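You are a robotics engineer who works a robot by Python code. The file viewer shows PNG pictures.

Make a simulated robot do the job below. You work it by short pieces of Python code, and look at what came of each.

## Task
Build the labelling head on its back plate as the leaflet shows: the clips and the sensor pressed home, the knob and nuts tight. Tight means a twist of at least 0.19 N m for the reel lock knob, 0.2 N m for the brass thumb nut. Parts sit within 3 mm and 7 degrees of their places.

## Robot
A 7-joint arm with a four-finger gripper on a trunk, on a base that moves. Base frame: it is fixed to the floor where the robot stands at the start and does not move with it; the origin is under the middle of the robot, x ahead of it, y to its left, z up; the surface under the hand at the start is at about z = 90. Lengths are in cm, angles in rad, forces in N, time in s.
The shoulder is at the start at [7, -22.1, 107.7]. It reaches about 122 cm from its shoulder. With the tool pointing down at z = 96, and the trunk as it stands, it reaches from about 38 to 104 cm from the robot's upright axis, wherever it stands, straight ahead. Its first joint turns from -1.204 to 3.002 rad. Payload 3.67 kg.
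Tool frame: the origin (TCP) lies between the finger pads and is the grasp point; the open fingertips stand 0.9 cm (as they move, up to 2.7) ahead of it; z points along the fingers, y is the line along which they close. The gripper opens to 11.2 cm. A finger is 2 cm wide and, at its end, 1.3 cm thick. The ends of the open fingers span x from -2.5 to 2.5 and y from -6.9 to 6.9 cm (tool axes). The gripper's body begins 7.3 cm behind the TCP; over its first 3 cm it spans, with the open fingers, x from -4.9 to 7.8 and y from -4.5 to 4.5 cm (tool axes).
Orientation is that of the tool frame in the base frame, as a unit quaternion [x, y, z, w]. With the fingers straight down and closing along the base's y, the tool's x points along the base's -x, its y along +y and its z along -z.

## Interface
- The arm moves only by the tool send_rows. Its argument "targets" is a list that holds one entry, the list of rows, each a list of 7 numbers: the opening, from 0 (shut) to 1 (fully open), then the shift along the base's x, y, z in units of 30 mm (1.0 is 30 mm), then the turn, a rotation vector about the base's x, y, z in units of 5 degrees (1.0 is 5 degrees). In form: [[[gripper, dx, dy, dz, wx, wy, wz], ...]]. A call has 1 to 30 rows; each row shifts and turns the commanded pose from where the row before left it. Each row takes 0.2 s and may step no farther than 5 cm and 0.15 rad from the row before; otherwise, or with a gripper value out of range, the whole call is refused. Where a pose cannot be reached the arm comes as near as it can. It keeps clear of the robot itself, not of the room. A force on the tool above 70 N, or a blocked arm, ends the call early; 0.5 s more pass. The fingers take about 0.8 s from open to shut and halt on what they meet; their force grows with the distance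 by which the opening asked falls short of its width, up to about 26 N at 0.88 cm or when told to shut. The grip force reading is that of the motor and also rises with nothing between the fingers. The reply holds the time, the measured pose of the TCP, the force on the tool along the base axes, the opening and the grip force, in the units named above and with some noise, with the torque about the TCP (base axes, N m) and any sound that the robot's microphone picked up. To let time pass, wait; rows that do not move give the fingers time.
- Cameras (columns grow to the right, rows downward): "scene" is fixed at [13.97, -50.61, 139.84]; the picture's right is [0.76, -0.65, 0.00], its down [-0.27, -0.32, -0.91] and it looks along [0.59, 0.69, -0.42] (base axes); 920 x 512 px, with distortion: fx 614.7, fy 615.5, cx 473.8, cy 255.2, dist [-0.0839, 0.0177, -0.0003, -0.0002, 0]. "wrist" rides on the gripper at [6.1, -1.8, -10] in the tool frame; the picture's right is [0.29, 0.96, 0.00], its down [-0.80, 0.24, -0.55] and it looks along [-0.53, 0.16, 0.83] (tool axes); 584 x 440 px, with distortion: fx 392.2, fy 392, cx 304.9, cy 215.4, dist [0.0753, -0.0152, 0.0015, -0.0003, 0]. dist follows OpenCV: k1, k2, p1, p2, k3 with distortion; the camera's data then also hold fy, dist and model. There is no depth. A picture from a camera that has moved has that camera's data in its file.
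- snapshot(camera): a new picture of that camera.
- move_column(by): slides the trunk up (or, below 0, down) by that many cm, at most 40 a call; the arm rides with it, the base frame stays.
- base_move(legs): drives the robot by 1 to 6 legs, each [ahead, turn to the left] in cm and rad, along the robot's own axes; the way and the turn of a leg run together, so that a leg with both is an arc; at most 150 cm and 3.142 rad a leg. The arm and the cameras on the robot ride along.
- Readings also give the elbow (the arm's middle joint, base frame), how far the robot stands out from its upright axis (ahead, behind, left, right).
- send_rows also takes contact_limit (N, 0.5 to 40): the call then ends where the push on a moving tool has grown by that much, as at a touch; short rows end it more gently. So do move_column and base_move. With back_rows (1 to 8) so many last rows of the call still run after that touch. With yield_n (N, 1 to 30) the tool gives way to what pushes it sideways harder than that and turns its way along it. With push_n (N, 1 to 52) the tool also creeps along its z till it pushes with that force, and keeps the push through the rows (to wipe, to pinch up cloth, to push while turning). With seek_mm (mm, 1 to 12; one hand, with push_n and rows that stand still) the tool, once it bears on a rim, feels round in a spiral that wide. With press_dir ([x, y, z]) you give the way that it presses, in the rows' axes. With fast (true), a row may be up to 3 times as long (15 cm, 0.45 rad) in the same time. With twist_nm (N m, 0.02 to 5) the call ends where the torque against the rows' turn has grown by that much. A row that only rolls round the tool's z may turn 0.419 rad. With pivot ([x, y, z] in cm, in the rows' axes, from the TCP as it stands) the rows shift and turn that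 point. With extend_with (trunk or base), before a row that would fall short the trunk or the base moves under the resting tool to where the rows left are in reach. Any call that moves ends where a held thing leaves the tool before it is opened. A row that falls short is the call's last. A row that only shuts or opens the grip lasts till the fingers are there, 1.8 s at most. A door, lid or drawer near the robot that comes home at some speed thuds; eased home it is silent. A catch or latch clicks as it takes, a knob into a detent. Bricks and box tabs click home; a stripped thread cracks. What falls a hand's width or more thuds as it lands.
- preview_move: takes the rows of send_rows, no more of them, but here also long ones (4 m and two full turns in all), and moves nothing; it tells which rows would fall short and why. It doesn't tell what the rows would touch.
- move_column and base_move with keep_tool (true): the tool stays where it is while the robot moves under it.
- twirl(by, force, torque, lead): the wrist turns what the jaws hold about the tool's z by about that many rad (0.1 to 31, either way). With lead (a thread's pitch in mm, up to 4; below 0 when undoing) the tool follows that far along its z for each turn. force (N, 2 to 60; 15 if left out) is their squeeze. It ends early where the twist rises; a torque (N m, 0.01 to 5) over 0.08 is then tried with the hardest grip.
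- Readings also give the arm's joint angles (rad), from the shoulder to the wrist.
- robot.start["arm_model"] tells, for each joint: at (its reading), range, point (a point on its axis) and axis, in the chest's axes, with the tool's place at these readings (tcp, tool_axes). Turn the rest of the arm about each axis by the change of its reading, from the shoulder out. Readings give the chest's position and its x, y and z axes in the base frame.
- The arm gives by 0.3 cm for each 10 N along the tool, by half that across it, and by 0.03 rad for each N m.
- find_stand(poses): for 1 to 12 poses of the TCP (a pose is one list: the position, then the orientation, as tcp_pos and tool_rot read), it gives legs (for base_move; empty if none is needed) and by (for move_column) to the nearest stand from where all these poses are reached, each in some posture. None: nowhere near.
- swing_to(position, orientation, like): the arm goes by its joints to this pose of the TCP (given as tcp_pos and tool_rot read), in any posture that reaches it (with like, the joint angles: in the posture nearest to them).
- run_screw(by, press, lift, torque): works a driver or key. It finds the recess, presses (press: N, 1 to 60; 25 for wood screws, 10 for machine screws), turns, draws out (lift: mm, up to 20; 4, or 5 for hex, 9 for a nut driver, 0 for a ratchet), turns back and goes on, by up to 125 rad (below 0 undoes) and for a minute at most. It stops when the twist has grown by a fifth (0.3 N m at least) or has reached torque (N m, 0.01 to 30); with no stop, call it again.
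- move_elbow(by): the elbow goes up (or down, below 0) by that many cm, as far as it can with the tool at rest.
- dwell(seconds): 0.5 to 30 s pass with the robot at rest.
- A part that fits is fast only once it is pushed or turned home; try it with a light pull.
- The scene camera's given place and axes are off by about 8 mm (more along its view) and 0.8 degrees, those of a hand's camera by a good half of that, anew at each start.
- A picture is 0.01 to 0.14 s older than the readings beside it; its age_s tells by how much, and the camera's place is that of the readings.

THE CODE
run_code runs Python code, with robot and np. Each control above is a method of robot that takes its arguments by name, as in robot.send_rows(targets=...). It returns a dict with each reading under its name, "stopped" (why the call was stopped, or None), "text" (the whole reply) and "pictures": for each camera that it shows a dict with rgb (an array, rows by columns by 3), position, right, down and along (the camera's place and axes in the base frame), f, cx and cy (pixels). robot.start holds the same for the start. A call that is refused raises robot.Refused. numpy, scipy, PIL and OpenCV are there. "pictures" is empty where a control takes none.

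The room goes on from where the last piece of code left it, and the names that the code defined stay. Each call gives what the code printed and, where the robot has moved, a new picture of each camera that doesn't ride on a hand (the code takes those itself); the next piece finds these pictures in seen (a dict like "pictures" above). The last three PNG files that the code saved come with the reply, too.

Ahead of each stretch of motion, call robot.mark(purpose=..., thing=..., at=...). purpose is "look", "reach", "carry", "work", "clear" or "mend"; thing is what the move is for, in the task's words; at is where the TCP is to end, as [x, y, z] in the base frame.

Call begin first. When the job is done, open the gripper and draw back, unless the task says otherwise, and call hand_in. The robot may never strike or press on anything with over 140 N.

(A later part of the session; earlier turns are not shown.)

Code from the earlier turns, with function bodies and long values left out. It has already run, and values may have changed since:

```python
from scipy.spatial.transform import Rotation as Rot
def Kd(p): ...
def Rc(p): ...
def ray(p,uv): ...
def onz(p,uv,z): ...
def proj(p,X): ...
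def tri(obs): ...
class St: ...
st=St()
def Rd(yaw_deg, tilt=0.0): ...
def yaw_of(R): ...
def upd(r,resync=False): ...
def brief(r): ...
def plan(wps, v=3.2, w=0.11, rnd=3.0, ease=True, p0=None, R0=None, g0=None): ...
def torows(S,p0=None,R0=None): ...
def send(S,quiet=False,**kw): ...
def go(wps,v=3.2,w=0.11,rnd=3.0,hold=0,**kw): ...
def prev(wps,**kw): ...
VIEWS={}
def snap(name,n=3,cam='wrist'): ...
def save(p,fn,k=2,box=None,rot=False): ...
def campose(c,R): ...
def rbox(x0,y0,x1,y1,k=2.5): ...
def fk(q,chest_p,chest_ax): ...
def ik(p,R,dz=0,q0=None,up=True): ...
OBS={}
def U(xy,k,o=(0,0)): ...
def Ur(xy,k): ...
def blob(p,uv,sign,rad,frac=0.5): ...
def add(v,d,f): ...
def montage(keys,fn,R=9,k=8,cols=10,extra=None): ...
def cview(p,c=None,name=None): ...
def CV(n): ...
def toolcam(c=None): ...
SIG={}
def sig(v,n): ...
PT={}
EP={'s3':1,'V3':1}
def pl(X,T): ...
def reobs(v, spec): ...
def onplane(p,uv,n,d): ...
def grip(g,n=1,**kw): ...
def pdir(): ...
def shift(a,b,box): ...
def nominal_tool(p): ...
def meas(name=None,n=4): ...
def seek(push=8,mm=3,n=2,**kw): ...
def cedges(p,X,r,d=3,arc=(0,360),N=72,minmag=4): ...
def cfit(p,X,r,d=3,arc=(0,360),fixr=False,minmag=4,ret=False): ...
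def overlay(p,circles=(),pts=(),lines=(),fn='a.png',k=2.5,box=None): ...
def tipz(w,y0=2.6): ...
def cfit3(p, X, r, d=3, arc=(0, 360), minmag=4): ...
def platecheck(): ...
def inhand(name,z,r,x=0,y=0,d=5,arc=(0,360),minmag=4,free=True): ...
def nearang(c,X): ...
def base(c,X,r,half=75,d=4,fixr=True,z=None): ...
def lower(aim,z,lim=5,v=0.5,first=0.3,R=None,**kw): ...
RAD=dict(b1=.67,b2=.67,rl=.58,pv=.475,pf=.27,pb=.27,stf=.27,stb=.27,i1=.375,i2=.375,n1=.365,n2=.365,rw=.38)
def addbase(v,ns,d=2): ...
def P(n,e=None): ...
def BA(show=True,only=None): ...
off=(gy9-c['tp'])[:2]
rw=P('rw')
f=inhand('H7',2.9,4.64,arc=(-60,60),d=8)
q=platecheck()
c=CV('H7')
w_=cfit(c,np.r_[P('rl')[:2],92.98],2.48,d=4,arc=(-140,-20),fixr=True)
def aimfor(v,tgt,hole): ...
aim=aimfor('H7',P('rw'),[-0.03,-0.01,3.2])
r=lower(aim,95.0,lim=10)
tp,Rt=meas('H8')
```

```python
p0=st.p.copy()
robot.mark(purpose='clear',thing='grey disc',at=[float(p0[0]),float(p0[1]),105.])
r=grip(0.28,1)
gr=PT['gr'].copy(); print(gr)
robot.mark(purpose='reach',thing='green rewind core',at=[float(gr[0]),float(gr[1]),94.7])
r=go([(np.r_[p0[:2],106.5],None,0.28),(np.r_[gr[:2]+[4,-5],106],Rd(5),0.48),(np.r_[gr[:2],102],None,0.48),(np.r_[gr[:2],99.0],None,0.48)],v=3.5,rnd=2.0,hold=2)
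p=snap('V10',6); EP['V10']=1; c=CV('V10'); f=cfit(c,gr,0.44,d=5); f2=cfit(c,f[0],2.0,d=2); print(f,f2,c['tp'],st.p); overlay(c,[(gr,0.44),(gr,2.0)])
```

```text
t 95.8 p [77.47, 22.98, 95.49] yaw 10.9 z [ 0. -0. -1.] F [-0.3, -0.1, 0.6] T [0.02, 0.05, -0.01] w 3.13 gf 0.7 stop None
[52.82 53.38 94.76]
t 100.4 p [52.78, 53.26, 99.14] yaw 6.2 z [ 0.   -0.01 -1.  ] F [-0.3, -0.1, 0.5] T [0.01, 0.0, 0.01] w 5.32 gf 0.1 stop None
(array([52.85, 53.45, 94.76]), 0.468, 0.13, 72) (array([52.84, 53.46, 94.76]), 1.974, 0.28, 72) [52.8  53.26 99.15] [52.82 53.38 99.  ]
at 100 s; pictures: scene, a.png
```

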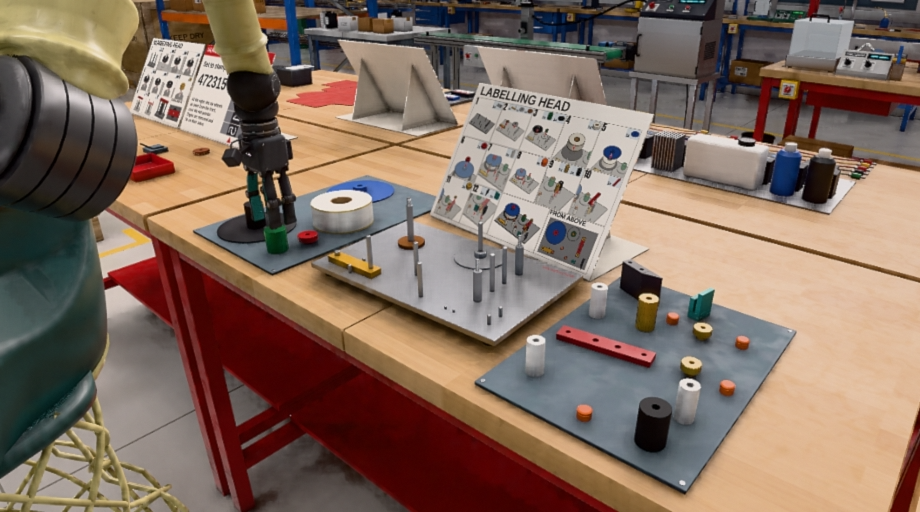

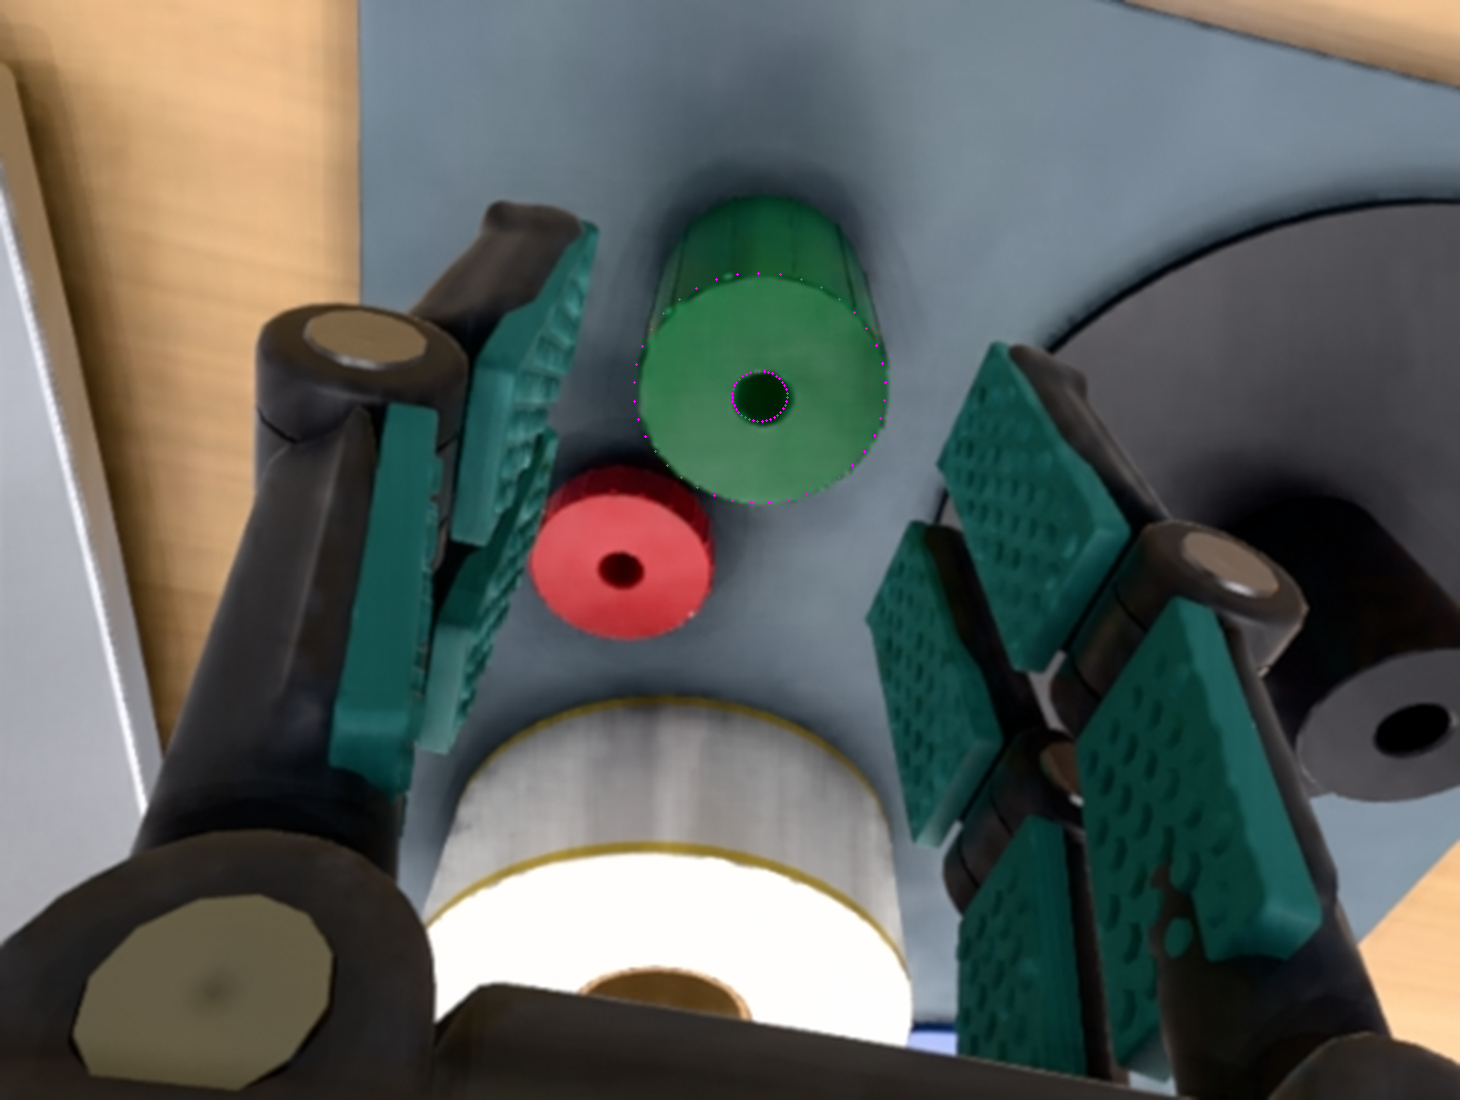

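```python
def brief(r):
    R=Rot.from_quat(r['tool_rot']); z=R.apply([0,0,1]); mf=[l for l in r['text'].split('\n') if l.startswith(('mean force','sound','heard')) or 'click' in l or 'thud' in l or 'crack' in l]
    print('t',r['clock'],'p',r['tcp_pos'],'yaw %.1f tilt(%.3f,%.3f)'%(yaw_of(R),z[0],z[1]),'F',r['ft_force'],'T',r['torque'],'w',r['width'],'gf',r['grasp_force'],'elbow z',r['elbow'][2],mf,'stop',(r['stopped'] or '')[:110])
for v in ('V7','G2','H4','H5','H6','V9','G3','H7','H8','V10'): Rt=nominal_tool(VIEWS[v])[1]; print(v,np.round(Rt[:2,2],4).tolist(),round(yaw_of(Rot.from_matrix(Rt)),2))
st.R=Rot.from_matrix(c['Rt'])
OBS['V10','gr']=proj(c,f[0]); add('V10',dict(kn=(621,570,-1,14),hb=(1412,729,-1,20)),lambda x:U(x,2.5)); SIG['V10','hb']=0.6
aim=st.p[:2]+(f[0]-c['tp'])[:2]*0.8
r=go([(np.r_[aim,97.3],Rd(5),0.48),(np.r_[aim,94.7],None,0.48)],v=1.6,rnd=0.8)
r=grip(0.0,2); p=snap('G4',4); EP['G4']=1; c=CV('G4'); print(c['tp']); h=inhand('G4',-0.05,0.465,free=False); print(h,inhand('G4',-0.05,1.98,d=3))
if 3.4<r['width']<4.1:
    rw=P('rw'); robot.mark(purpose='carry',thing='green rewind core',at=[float(rw[0]),float(rw[1]),97.8])
    r=go([(np.r_[st.p[:2],106.5],None,0),(np.r_[rw[:2]+[-5,4],107.2],Rd(10),0),(np.r_[rw[:2],106],None,0),(np.r_[rw[:2],103.8],None,0)],v=3.4,rnd=2.0,hold=2)
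    tp,Rt=meas('H9',6); print(inhand('H9',-0.05,0.465,free=False),tp)
    q=platecheck()
    c=CV('H9'); overlay(c,[(P(n+'_b'),RAD[n]) for n in ('b1','b2','n1','n2','rw')]+[(np.r_[P('rw')[:2],92.48],4.64),(np.r_[P('rw')[:2],93.45],1.07)],[P(n) for n in ('b1','b2','n1','n2','rl','rw')])
```

```text
V7 [-0.0038, -0.0089] 90.32
G2 [-0.0017, -0.0037] 90.24
H4 [-0.0017, -0.005] 90.24
H5 [-0.0009, -0.0058] 90.23
H6 [0.0011, 0.0058] 90.92
V9 [0.0032, -0.0009] 10.9
G3 [0.0007, 0.0003] 10.87
H7 [0.0008, 0.0016] 10.95
H8 [0.0019, -0.0044] 10.77
V10 [0.0049, -0.0056] 6.17
t 101.8 p [52.87, 53.32, 94.86] yaw 5.0 tilt(-0.002,-0.000) F [0.3, 0.1, 0.1] T [0.02, -0.04, -0.01] w 5.32 gf 0.0 elbow z 162.71 [] stop 
t 102.5 p [52.86, 53.35, 94.87] yaw 4.7 tilt(-0.004,-0.000) F [-0.5, 0.7, 1.6] T [-0.01, 0.01, -0.01] w 3.77 gf 25.5 elbow z 162.77 ['mean force: [0.07, -0.08, 0.28]'] stop 
[52.9 53.4 94.8]
(array([ 0.05, -0.01, -0.05]), 0.48, 0.13, 72) (array([-0.02,  0.  ,  0.06]), 0.24, 72)
t 106.8 p [77.49, 23.04, 103.97] yaw 9.8 tilt(-0.003,0.006) F [-0.6, 0.5, -1.0] T [-0.02, -0.03, 0.0] w 3.77 gf 25.2 elbow z 165.56 ['mean force: [0.14, 0.2, -0.72]'] stop 
(array([ 0.04, -0.01, -0.05]), 0.478, 0.16, 72) [ 77.48  23.04 103.87]
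plate {'cFR': array([0.12, 0.05], dtype=float32), 'pins': array([-0.14,  0.16], dtype=float32), 'cFL': array([-0.13,  0.11], dtype=float32), 'cBR': array([0.04, 0.04], dtype=float32)}
at 107 s; pictures: scene, a.png
```

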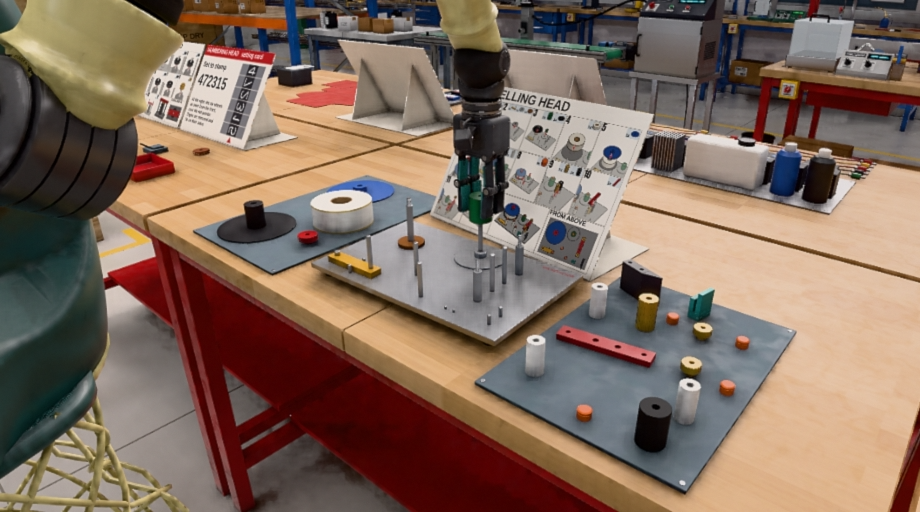

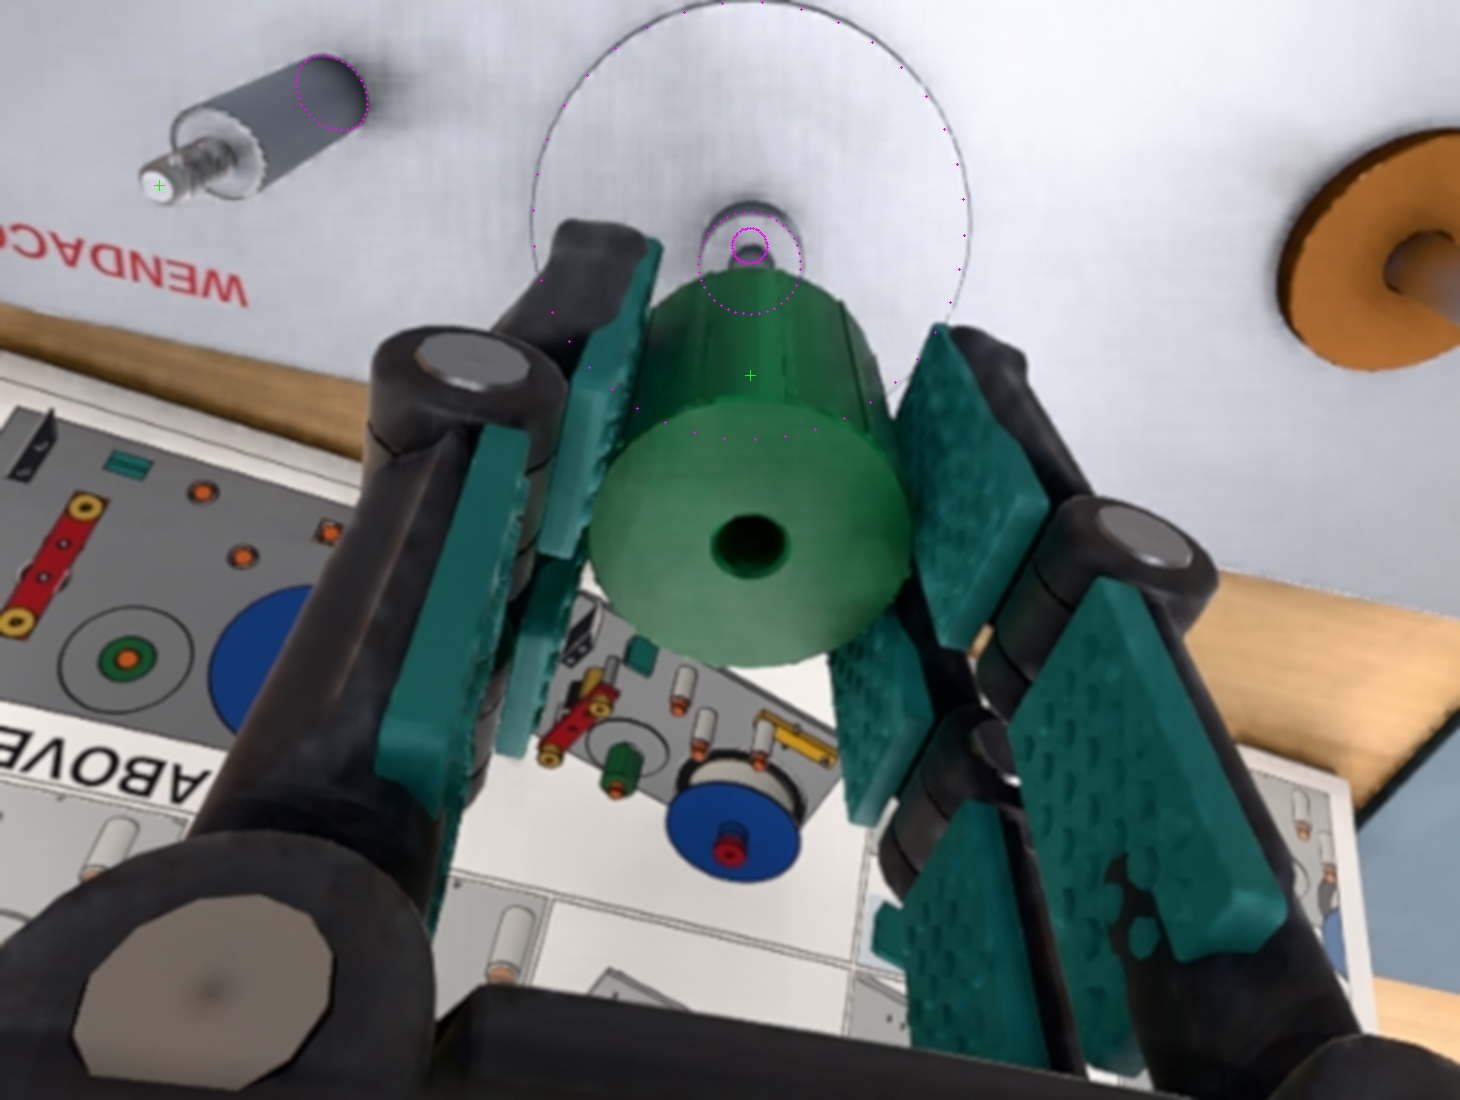

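```python
add('H9',dict(b2=(158,185,1,8)),lambda x:U(x,2.5)); addbase('H9',['b2'],3)
c=CV('H9'); b=base(c,P('rw'),0.39,70,d=2,z=93.45); dd=cfit(c,np.r_[P('rw')[:2],92.48],4.64,d=2,arc=(110,270),fixr=True); print(b,dd,P('rw'))
aim=aimfor('H9',(b[0]+dd[0]+P('rw'))/3,[0,-0.01,4.3])
r=lower(aim,97.3,lim=10)
tp,Rt=meas('H10'); print(tp); save(VIEWS['H10'],'a.png',2)
```

```text
(array([77.37, 23.06, 93.45]), 0.39, 0.12, 72) (array([77.41, 23.07, 92.48]), 4.64, 0.08, 64) [77.43 23.03 98.93]
off [-0.08 -0.  ] tool-cmd [0.05 0.01 0.07]
t 110.1 p [77.43, 22.97, 98.0] yaw 9.9 tilt(0.003,0.006) F [3.7, 0.1, -0.1] T [-0.02, -0.05, 0.0] w 3.77 gf 25.4 elbow z 162.57 [] stop stopped in row 14: the force on the tool changed by as much as was asked; the commanded pose now lies on the r
[77.39 22.98 97.96]
at 110 s; pictures: scene, a.png
```

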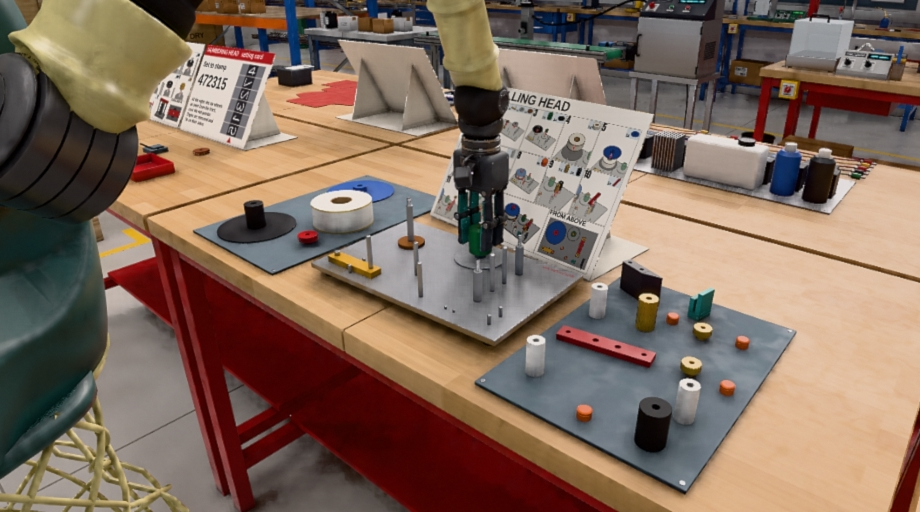

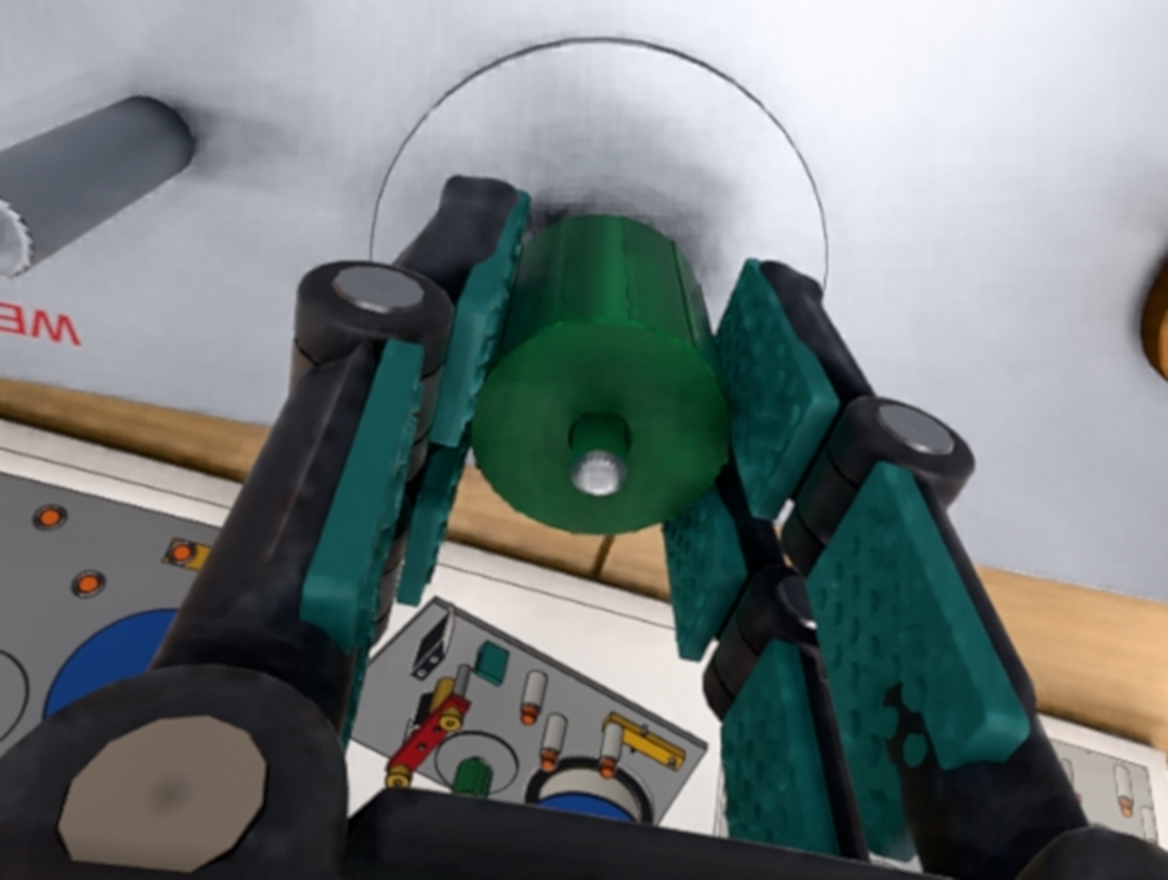

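```python
p0=st.p.copy()
robot.mark(purpose='clear',thing='green rewind core',at=[float(p0[0]),float(p0[1]),105.])
r=grip(0.47,1)
hb=PT['hb'].copy(); print(hb)
robot.mark(purpose='reach',thing='black reel hub',at=[float(hb[0]),float(hb[1]),95.5])
r=go([(np.r_[p0[:2],106.8],None,0.47),(np.r_[hb[:2]+[3,-7],105.5],Rd(10),0.47),(np.r_[hb[:2],102.5],None,0.47),(np.r_[hb[:2],100.0],None,0.47)],v=3.6,rnd=2.0,hold=2)
p=snap('V11',6); EP['V11']=1; c=CV('V11'); f=cfit(c,hb,0.64,d=5); f2=cfit(c,f[0],1.92,d=2,minmag=2); print(f,f2,c['tp'],st.p); overlay(c,[(hb,0.64),(hb,1.92)])
q=platecheck(); save(q,'b.png',8,(420,190,540,290))
```

```text
t 110.8 p [77.34, 23.03, 98.03] yaw 9.9 tilt(0.001,0.006) F [0.5, 0.4, 0.0] T [-0.03, 0.03, 0.0] w 5.25 gf 0.1 elbow z 162.57 ['mean force: [0.84, 0.12, -0.28]'] stop 
[53.99 66.64 95.78]
t 116.0 p [53.95, 66.73, 100.04] yaw 9.9 tilt(0.001,0.006) F [-0.3, -0.1, -0.1] T [-0.01, 0.01, 0.0] w 5.25 gf 0.1 elbow z 162.0 ['mean force: [0.35, 0.93, -0.36]'] stop 
(array([53.93, 66.81, 95.78]), 0.679, 0.07, 72) (array([53.94, 66.81, 95.78]), 1.939, 0.31, 72) [ 53.91  66.77 100.02] [ 53.99  66.64 100.  ]
plate {'cFR': array([-0.03,  0.02], dtype=float32), 'pins': array([-0.03,  0.05], dtype=float32), 'cFL': array([-0.21,  0.07], dtype=float32), 'cBR': array([-0.05,  0.02], dtype=float32)}
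at 116 s; pictures: scene, a.png, b.png
```

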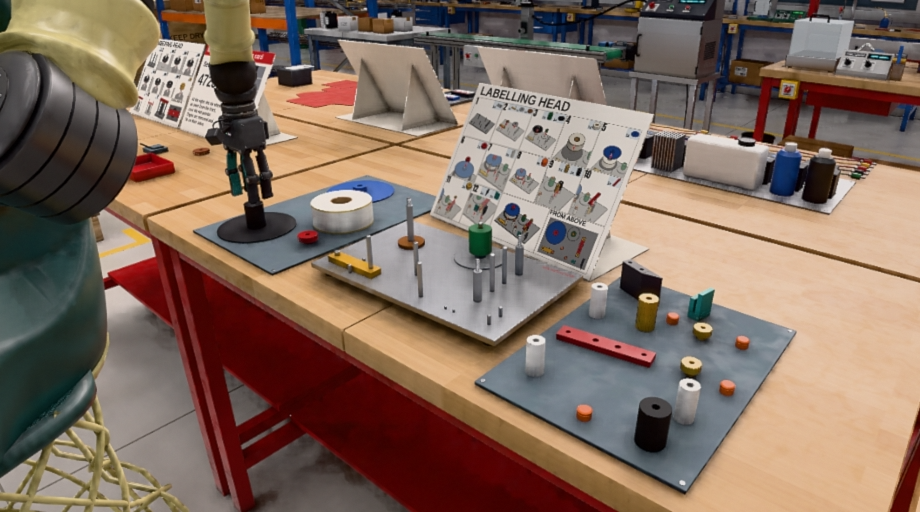

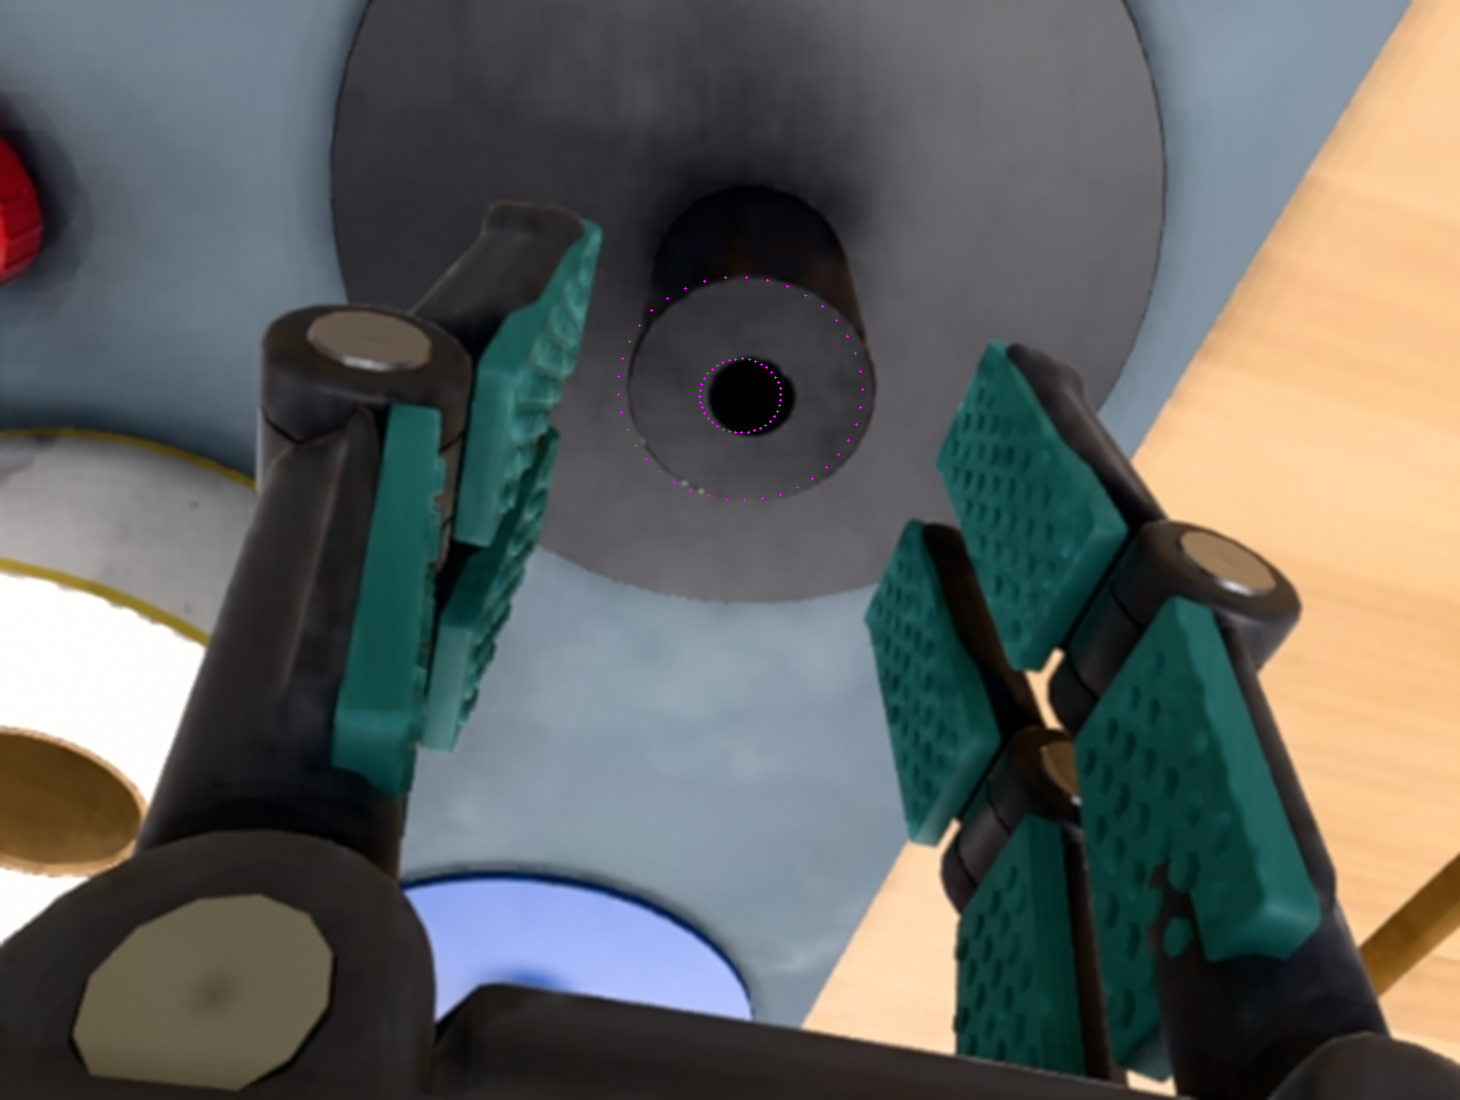

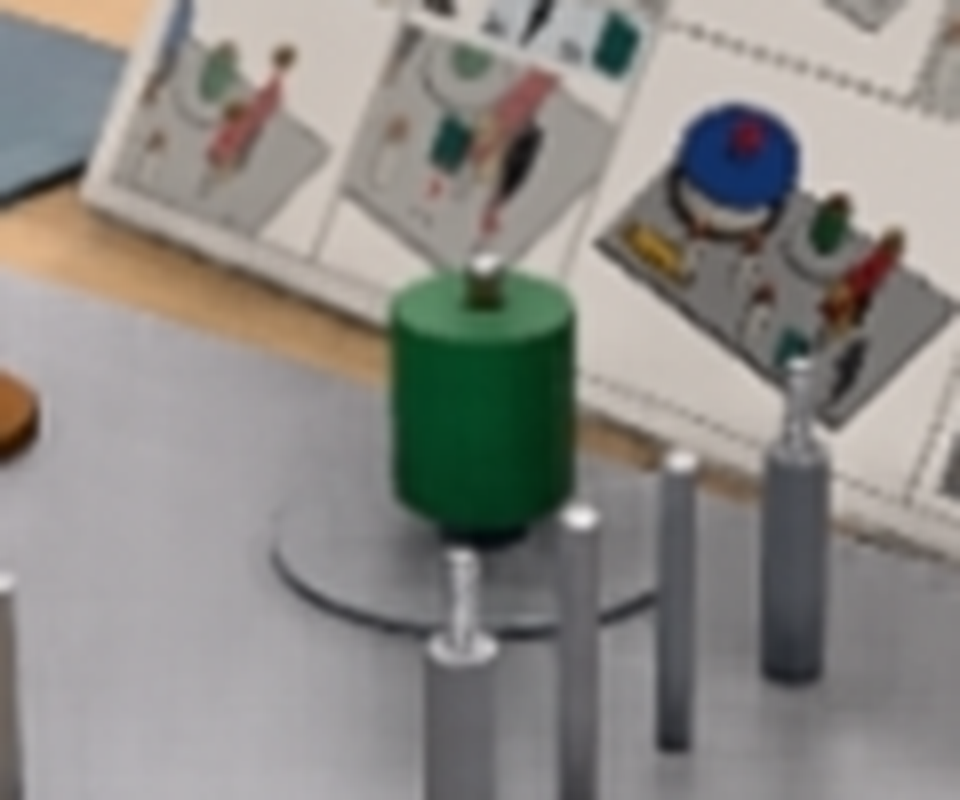

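```python
def retilt(tx,ty):
    # the hand's real lean (x,y of its z axis): note it so that the next move squares it up
    st.R=Rot.from_rotvec([ty,-tx,0])*st.R
retilt(0.0005,0.0045); print(st.R.apply([0,0,1])*1000)
OBS['V11','hb']=proj(c,f[0])
aim=st.p[:2]+(f[0]-c['tp'])[:2]*0.8
r=go([(np.r_[aim,98.3],Rd(10),0.47),(np.r_[aim,95.4],None,0.47)],v=1.6,rnd=0.8)
r=grip(0.0,2); p=snap('G5',4); EP['G5']=1; c=CV('G5'); print(c['tp']); print(inhand('G5',-0.35,0.68,free=False),inhand('G5',-0.35,1.93,d=3,minmag=2))
if 3.3<r['width']<4.0:
    rl=P('rl'); robot.mark(purpose='carry',thing='black reel hub',at=[float(rl[0]),float(rl[1]),98.0])
    r=go([(np.r_[st.p[:2],104],None,0),(np.r_[rl[:2]+[-7,13],109],None,0),(np.r_[rl[:2],109],None,0),(np.r_[rl[:2],107.1],None,0)],v=3.2,rnd=2.0,hold=2)
    tp,Rt=meas('H11',6); print(inhand('H11',-0.35,0.68,free=False),inhand('H11',4.6,8.0,d=5,arc=(30,130)),tp)
    q=platecheck(); save(q,'b.png',8,(340,140,480,260))
    c=CV('H11'); overlay(c,[(P(n+'_b'),RAD[n]) for n in ('b1','b2','n1','n2')]+[(np.r_[P('rw')[:2],92.48],4.64)],[P(n) for n in ('b1','b2','n1','n2','rl','rw','cBL') if n in PT])
```

```text
[   0.5     4.5  -999.99]
t 117.3 p [53.92, 66.49, 95.47] yaw 9.9 tilt(-0.006,-0.001) F [-0.8, -0.3, -0.5] T [0.03, 0.02, -0.03] w 5.25 gf 0.1 elbow z 159.09 [] stop 
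t 118.2 p [53.95, 66.45, 95.46] yaw 9.9 tilt(-0.006,-0.003) F [0.4, 0.2, 0.1] T [0.12, 0.01, -0.01] w 3.62 gf 25.5 elbow z 159.03 ['mean force: [-0.18, -0.1, 0.58]'] stop 
[53.92 66.55 95.41]
(array([-0.08,  0.01, -0.35]), 0.691, 0.09, 72) (array([-0.03, -0.01, -0.42]), 0.4, 72)
t 122.3 p [71.61, 35.82, 107.09] yaw 9.9 tilt(-0.008,-0.003) F [0.0, -0.7, -1.5] T [0.0, 0.02, -0.02] w 3.62 gf 25.3 elbow z 165.91 ['mean force: [0.09, 0.22, -2.0]'] stop 
(array([-0.08,  0.01, -0.35]), 0.69, 0.09, 72) (array([-0.03, -0.15,  4.33]), 0.65, 58) [ 71.59  35.75 107.1 ]
plate {'cFR': array([ 0.04, -0.02], dtype=float32), 'pins': array([0.02, 0.01], dtype=float32), 'cFL': array([-0.17,  0.12], dtype=float32), 'cBR': array([0.01, 0.04], dtype=float32)}
at 122 s; pictures: scene, b.png, a.png
```

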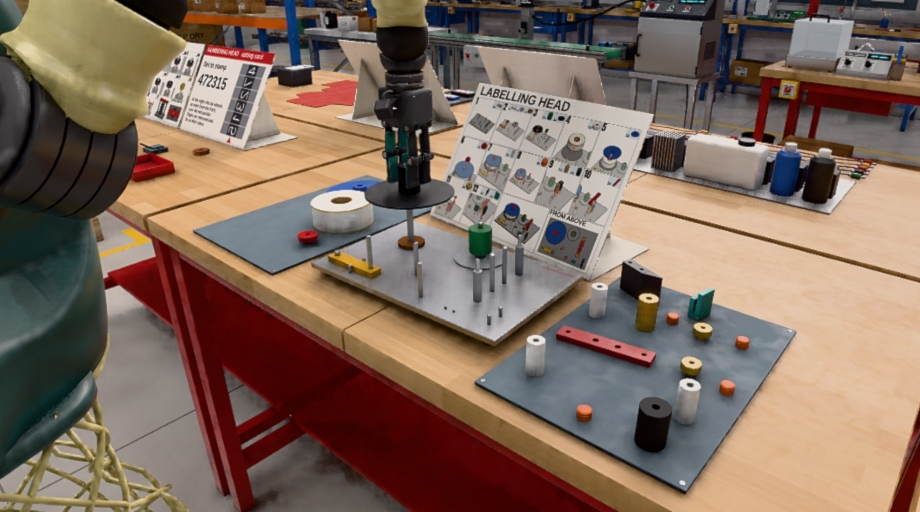

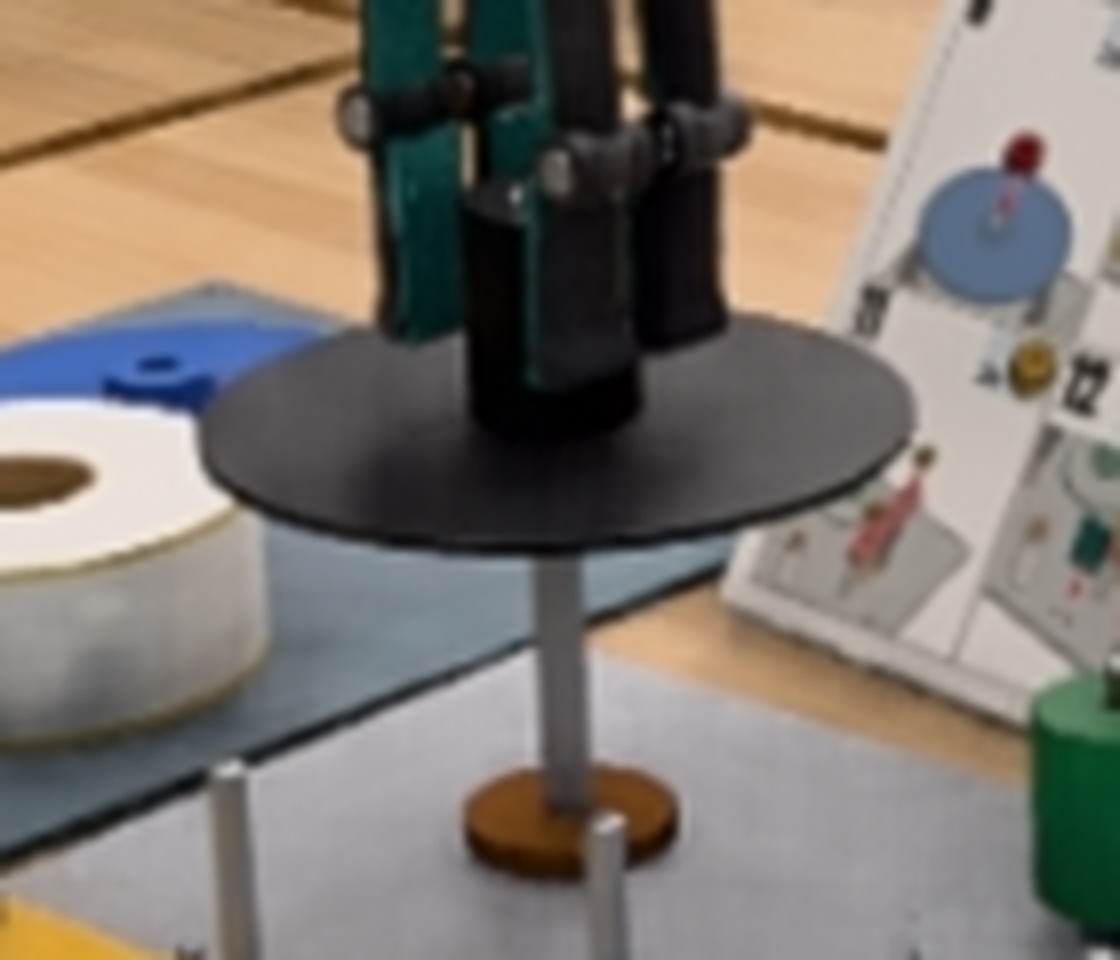

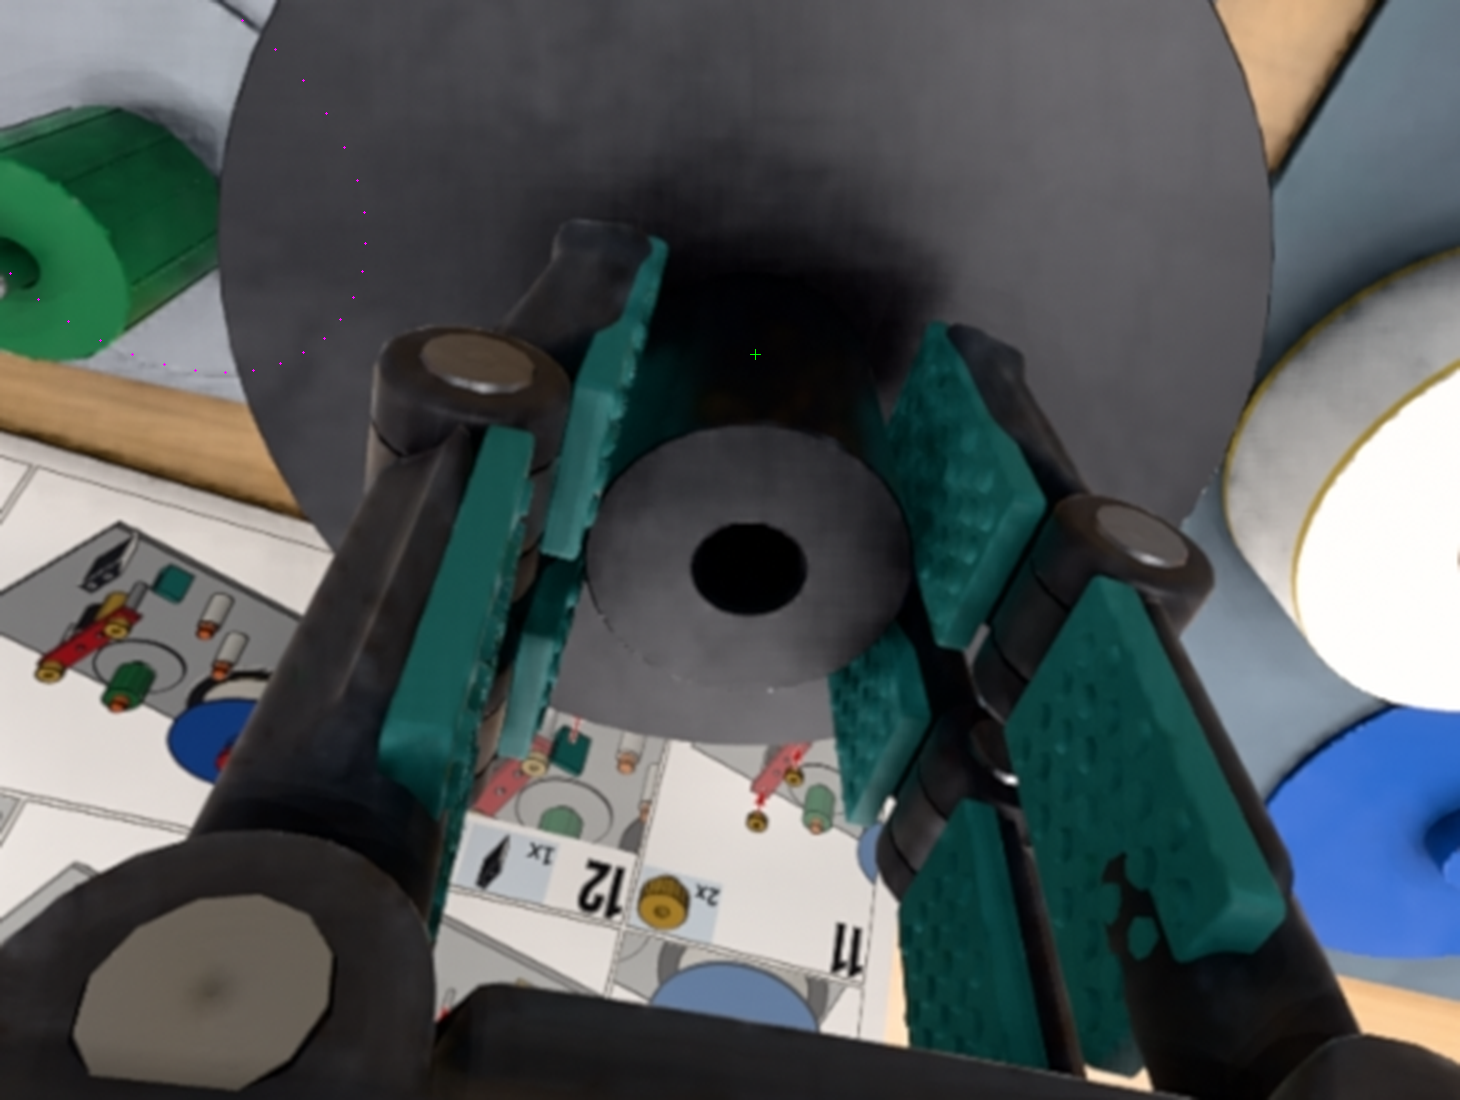

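```python
aim=aimfor('H11',P('rl'),[-0.03,0,4.9])-[0.02,0]
retilt(-0.005,-0.002)
r=lower(aim,97.4,lim=10,R=Rd(10))
tp,Rt=meas('H12'); print(tp); save(VIEWS['H12'],'a.png',2)
```

```text
off [-0.17  0.01] tool-cmd [0.17 0.   0.  ]
t 127.0 p [71.43, 35.53, 97.82] yaw 9.8 tilt(0.004,0.002) F [1.2, 0.3, -0.7] T [0.01, 0.01, 0.01] w 3.62 gf 25.6 elbow z 161.72 [] stop stopped in row 20: the force on the tool changed by as much as was asked; the commanded pose now lies on the r
[71.42 35.56 97.92]
at 127 s; pictures: scene, a.png
```

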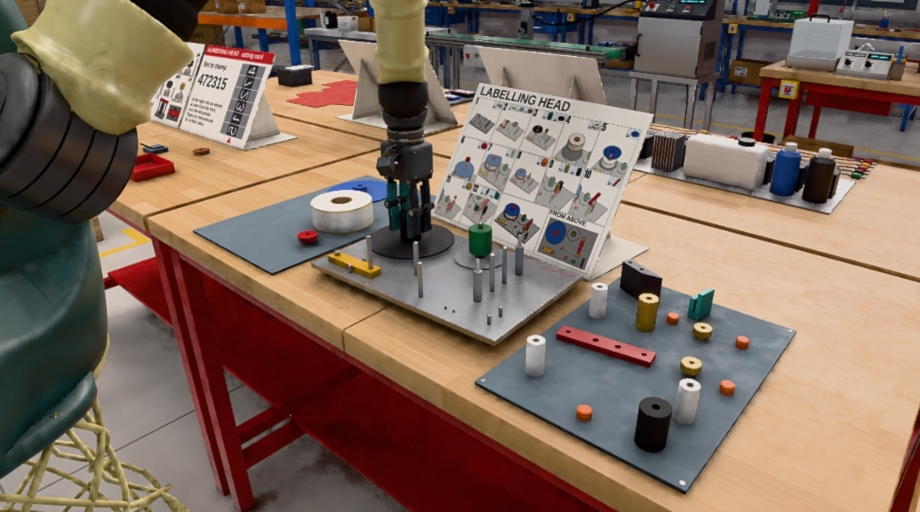

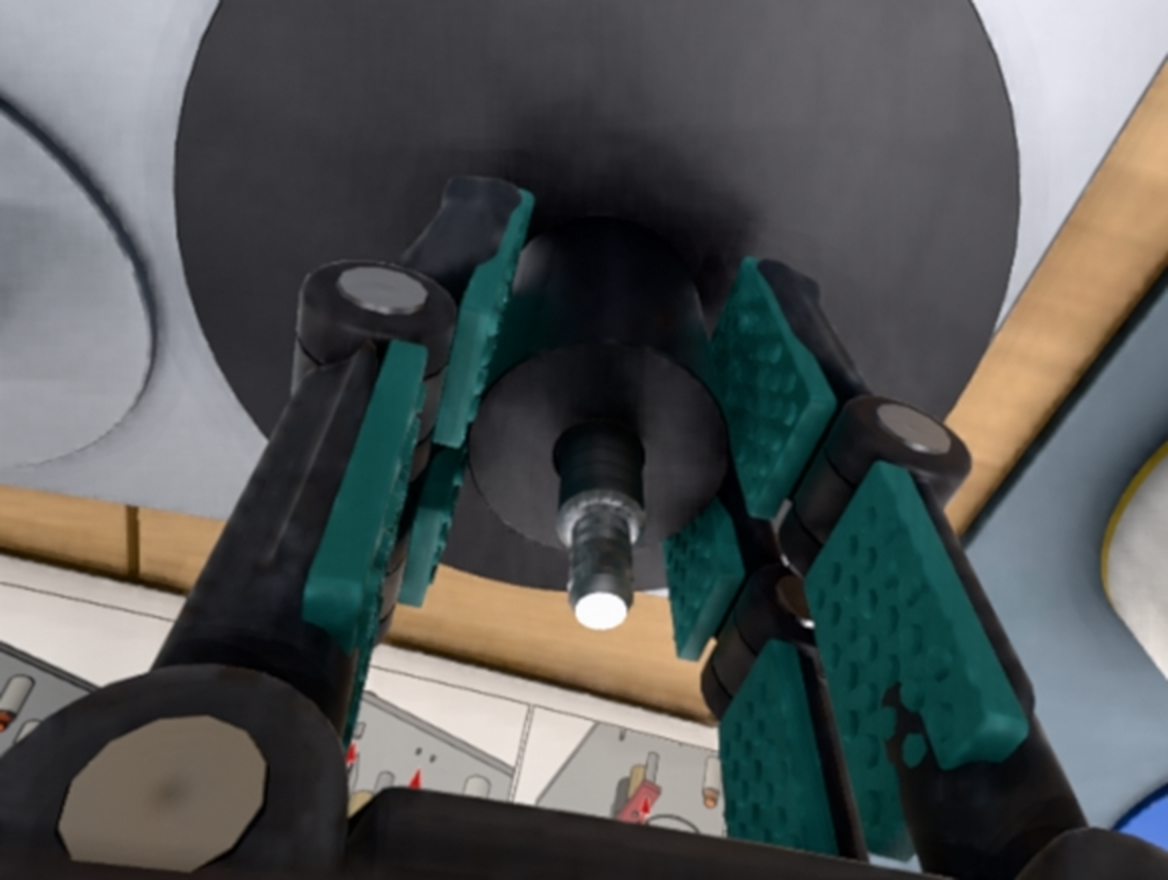

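```python
p0=st.p.copy(); st.p[2]=tp[2]; p0=st.p.copy()
robot.mark(purpose='clear',thing='black reel hub',at=[float(p0[0]),float(p0[1]),105.])
r=grip(0.47,1)
ro=PT['ro'].copy(); ex=np.array([np.cos(np.radians(10)),np.sin(np.radians(10))]); g0=ro[:2]+6.1*ex; print(ro,g0)
robot.mark(purpose='reach',thing='label roll',at=[float(ro[0]+5.15*ex[0]),float(ro[1]+5.15*ex[1]),92.4])
r=go([(np.r_[p0[:2],106],None,0.5),(np.r_[g0+[0,-4],104],Rd(10),1.0),(np.r_[g0,101],None,1.0),(np.r_[g0,98.5],None,1.0)],v=3.2,rnd=2.0,hold=2)
p=snap('V12',6); EP['V12']=1; c=CV('V12'); f=cfit(c,ro,6.22,d=6,arc=(-70,90)); f2=cfit(c,ro,2.01,d=4); print(f,f2,c['tp'],st.p); overlay(c,[(f[0],f[1]),(f2[0],f2[1])])
```

```text
t 127.5 p [71.34, 35.6, 97.94] yaw 9.8 tilt(0.004,0.002) F [-0.1, -0.3, 0.3] T [-0.03, -0.01, 0.0] w 5.3 gf 0.0 elbow z 161.71 ['mean force: [0.23, 0.27, -0.36]'] stop 
[69.18 57.52 95.27] [75.18 58.57]
t 130.6 p [75.27, 58.39, 98.66] yaw 9.9 tilt(0.008,-0.001) F [-0.1, 0.3, -0.1] T [0.04, -0.01, 0.05] w 11.07 gf 0.0 elbow z 155.89 ['mean force: [-0.15, 0.08, -0.5]'] stop 
(array([69.2 , 57.61, 95.27]), 6.239, 0.16, 67) (array([69.19, 57.6 , 95.27]), 2.021, 0.07, 32) [75.25 58.42 98.59] [75.18 58.57 98.5 ]
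at 131 s; pictures: scene, a.png
```

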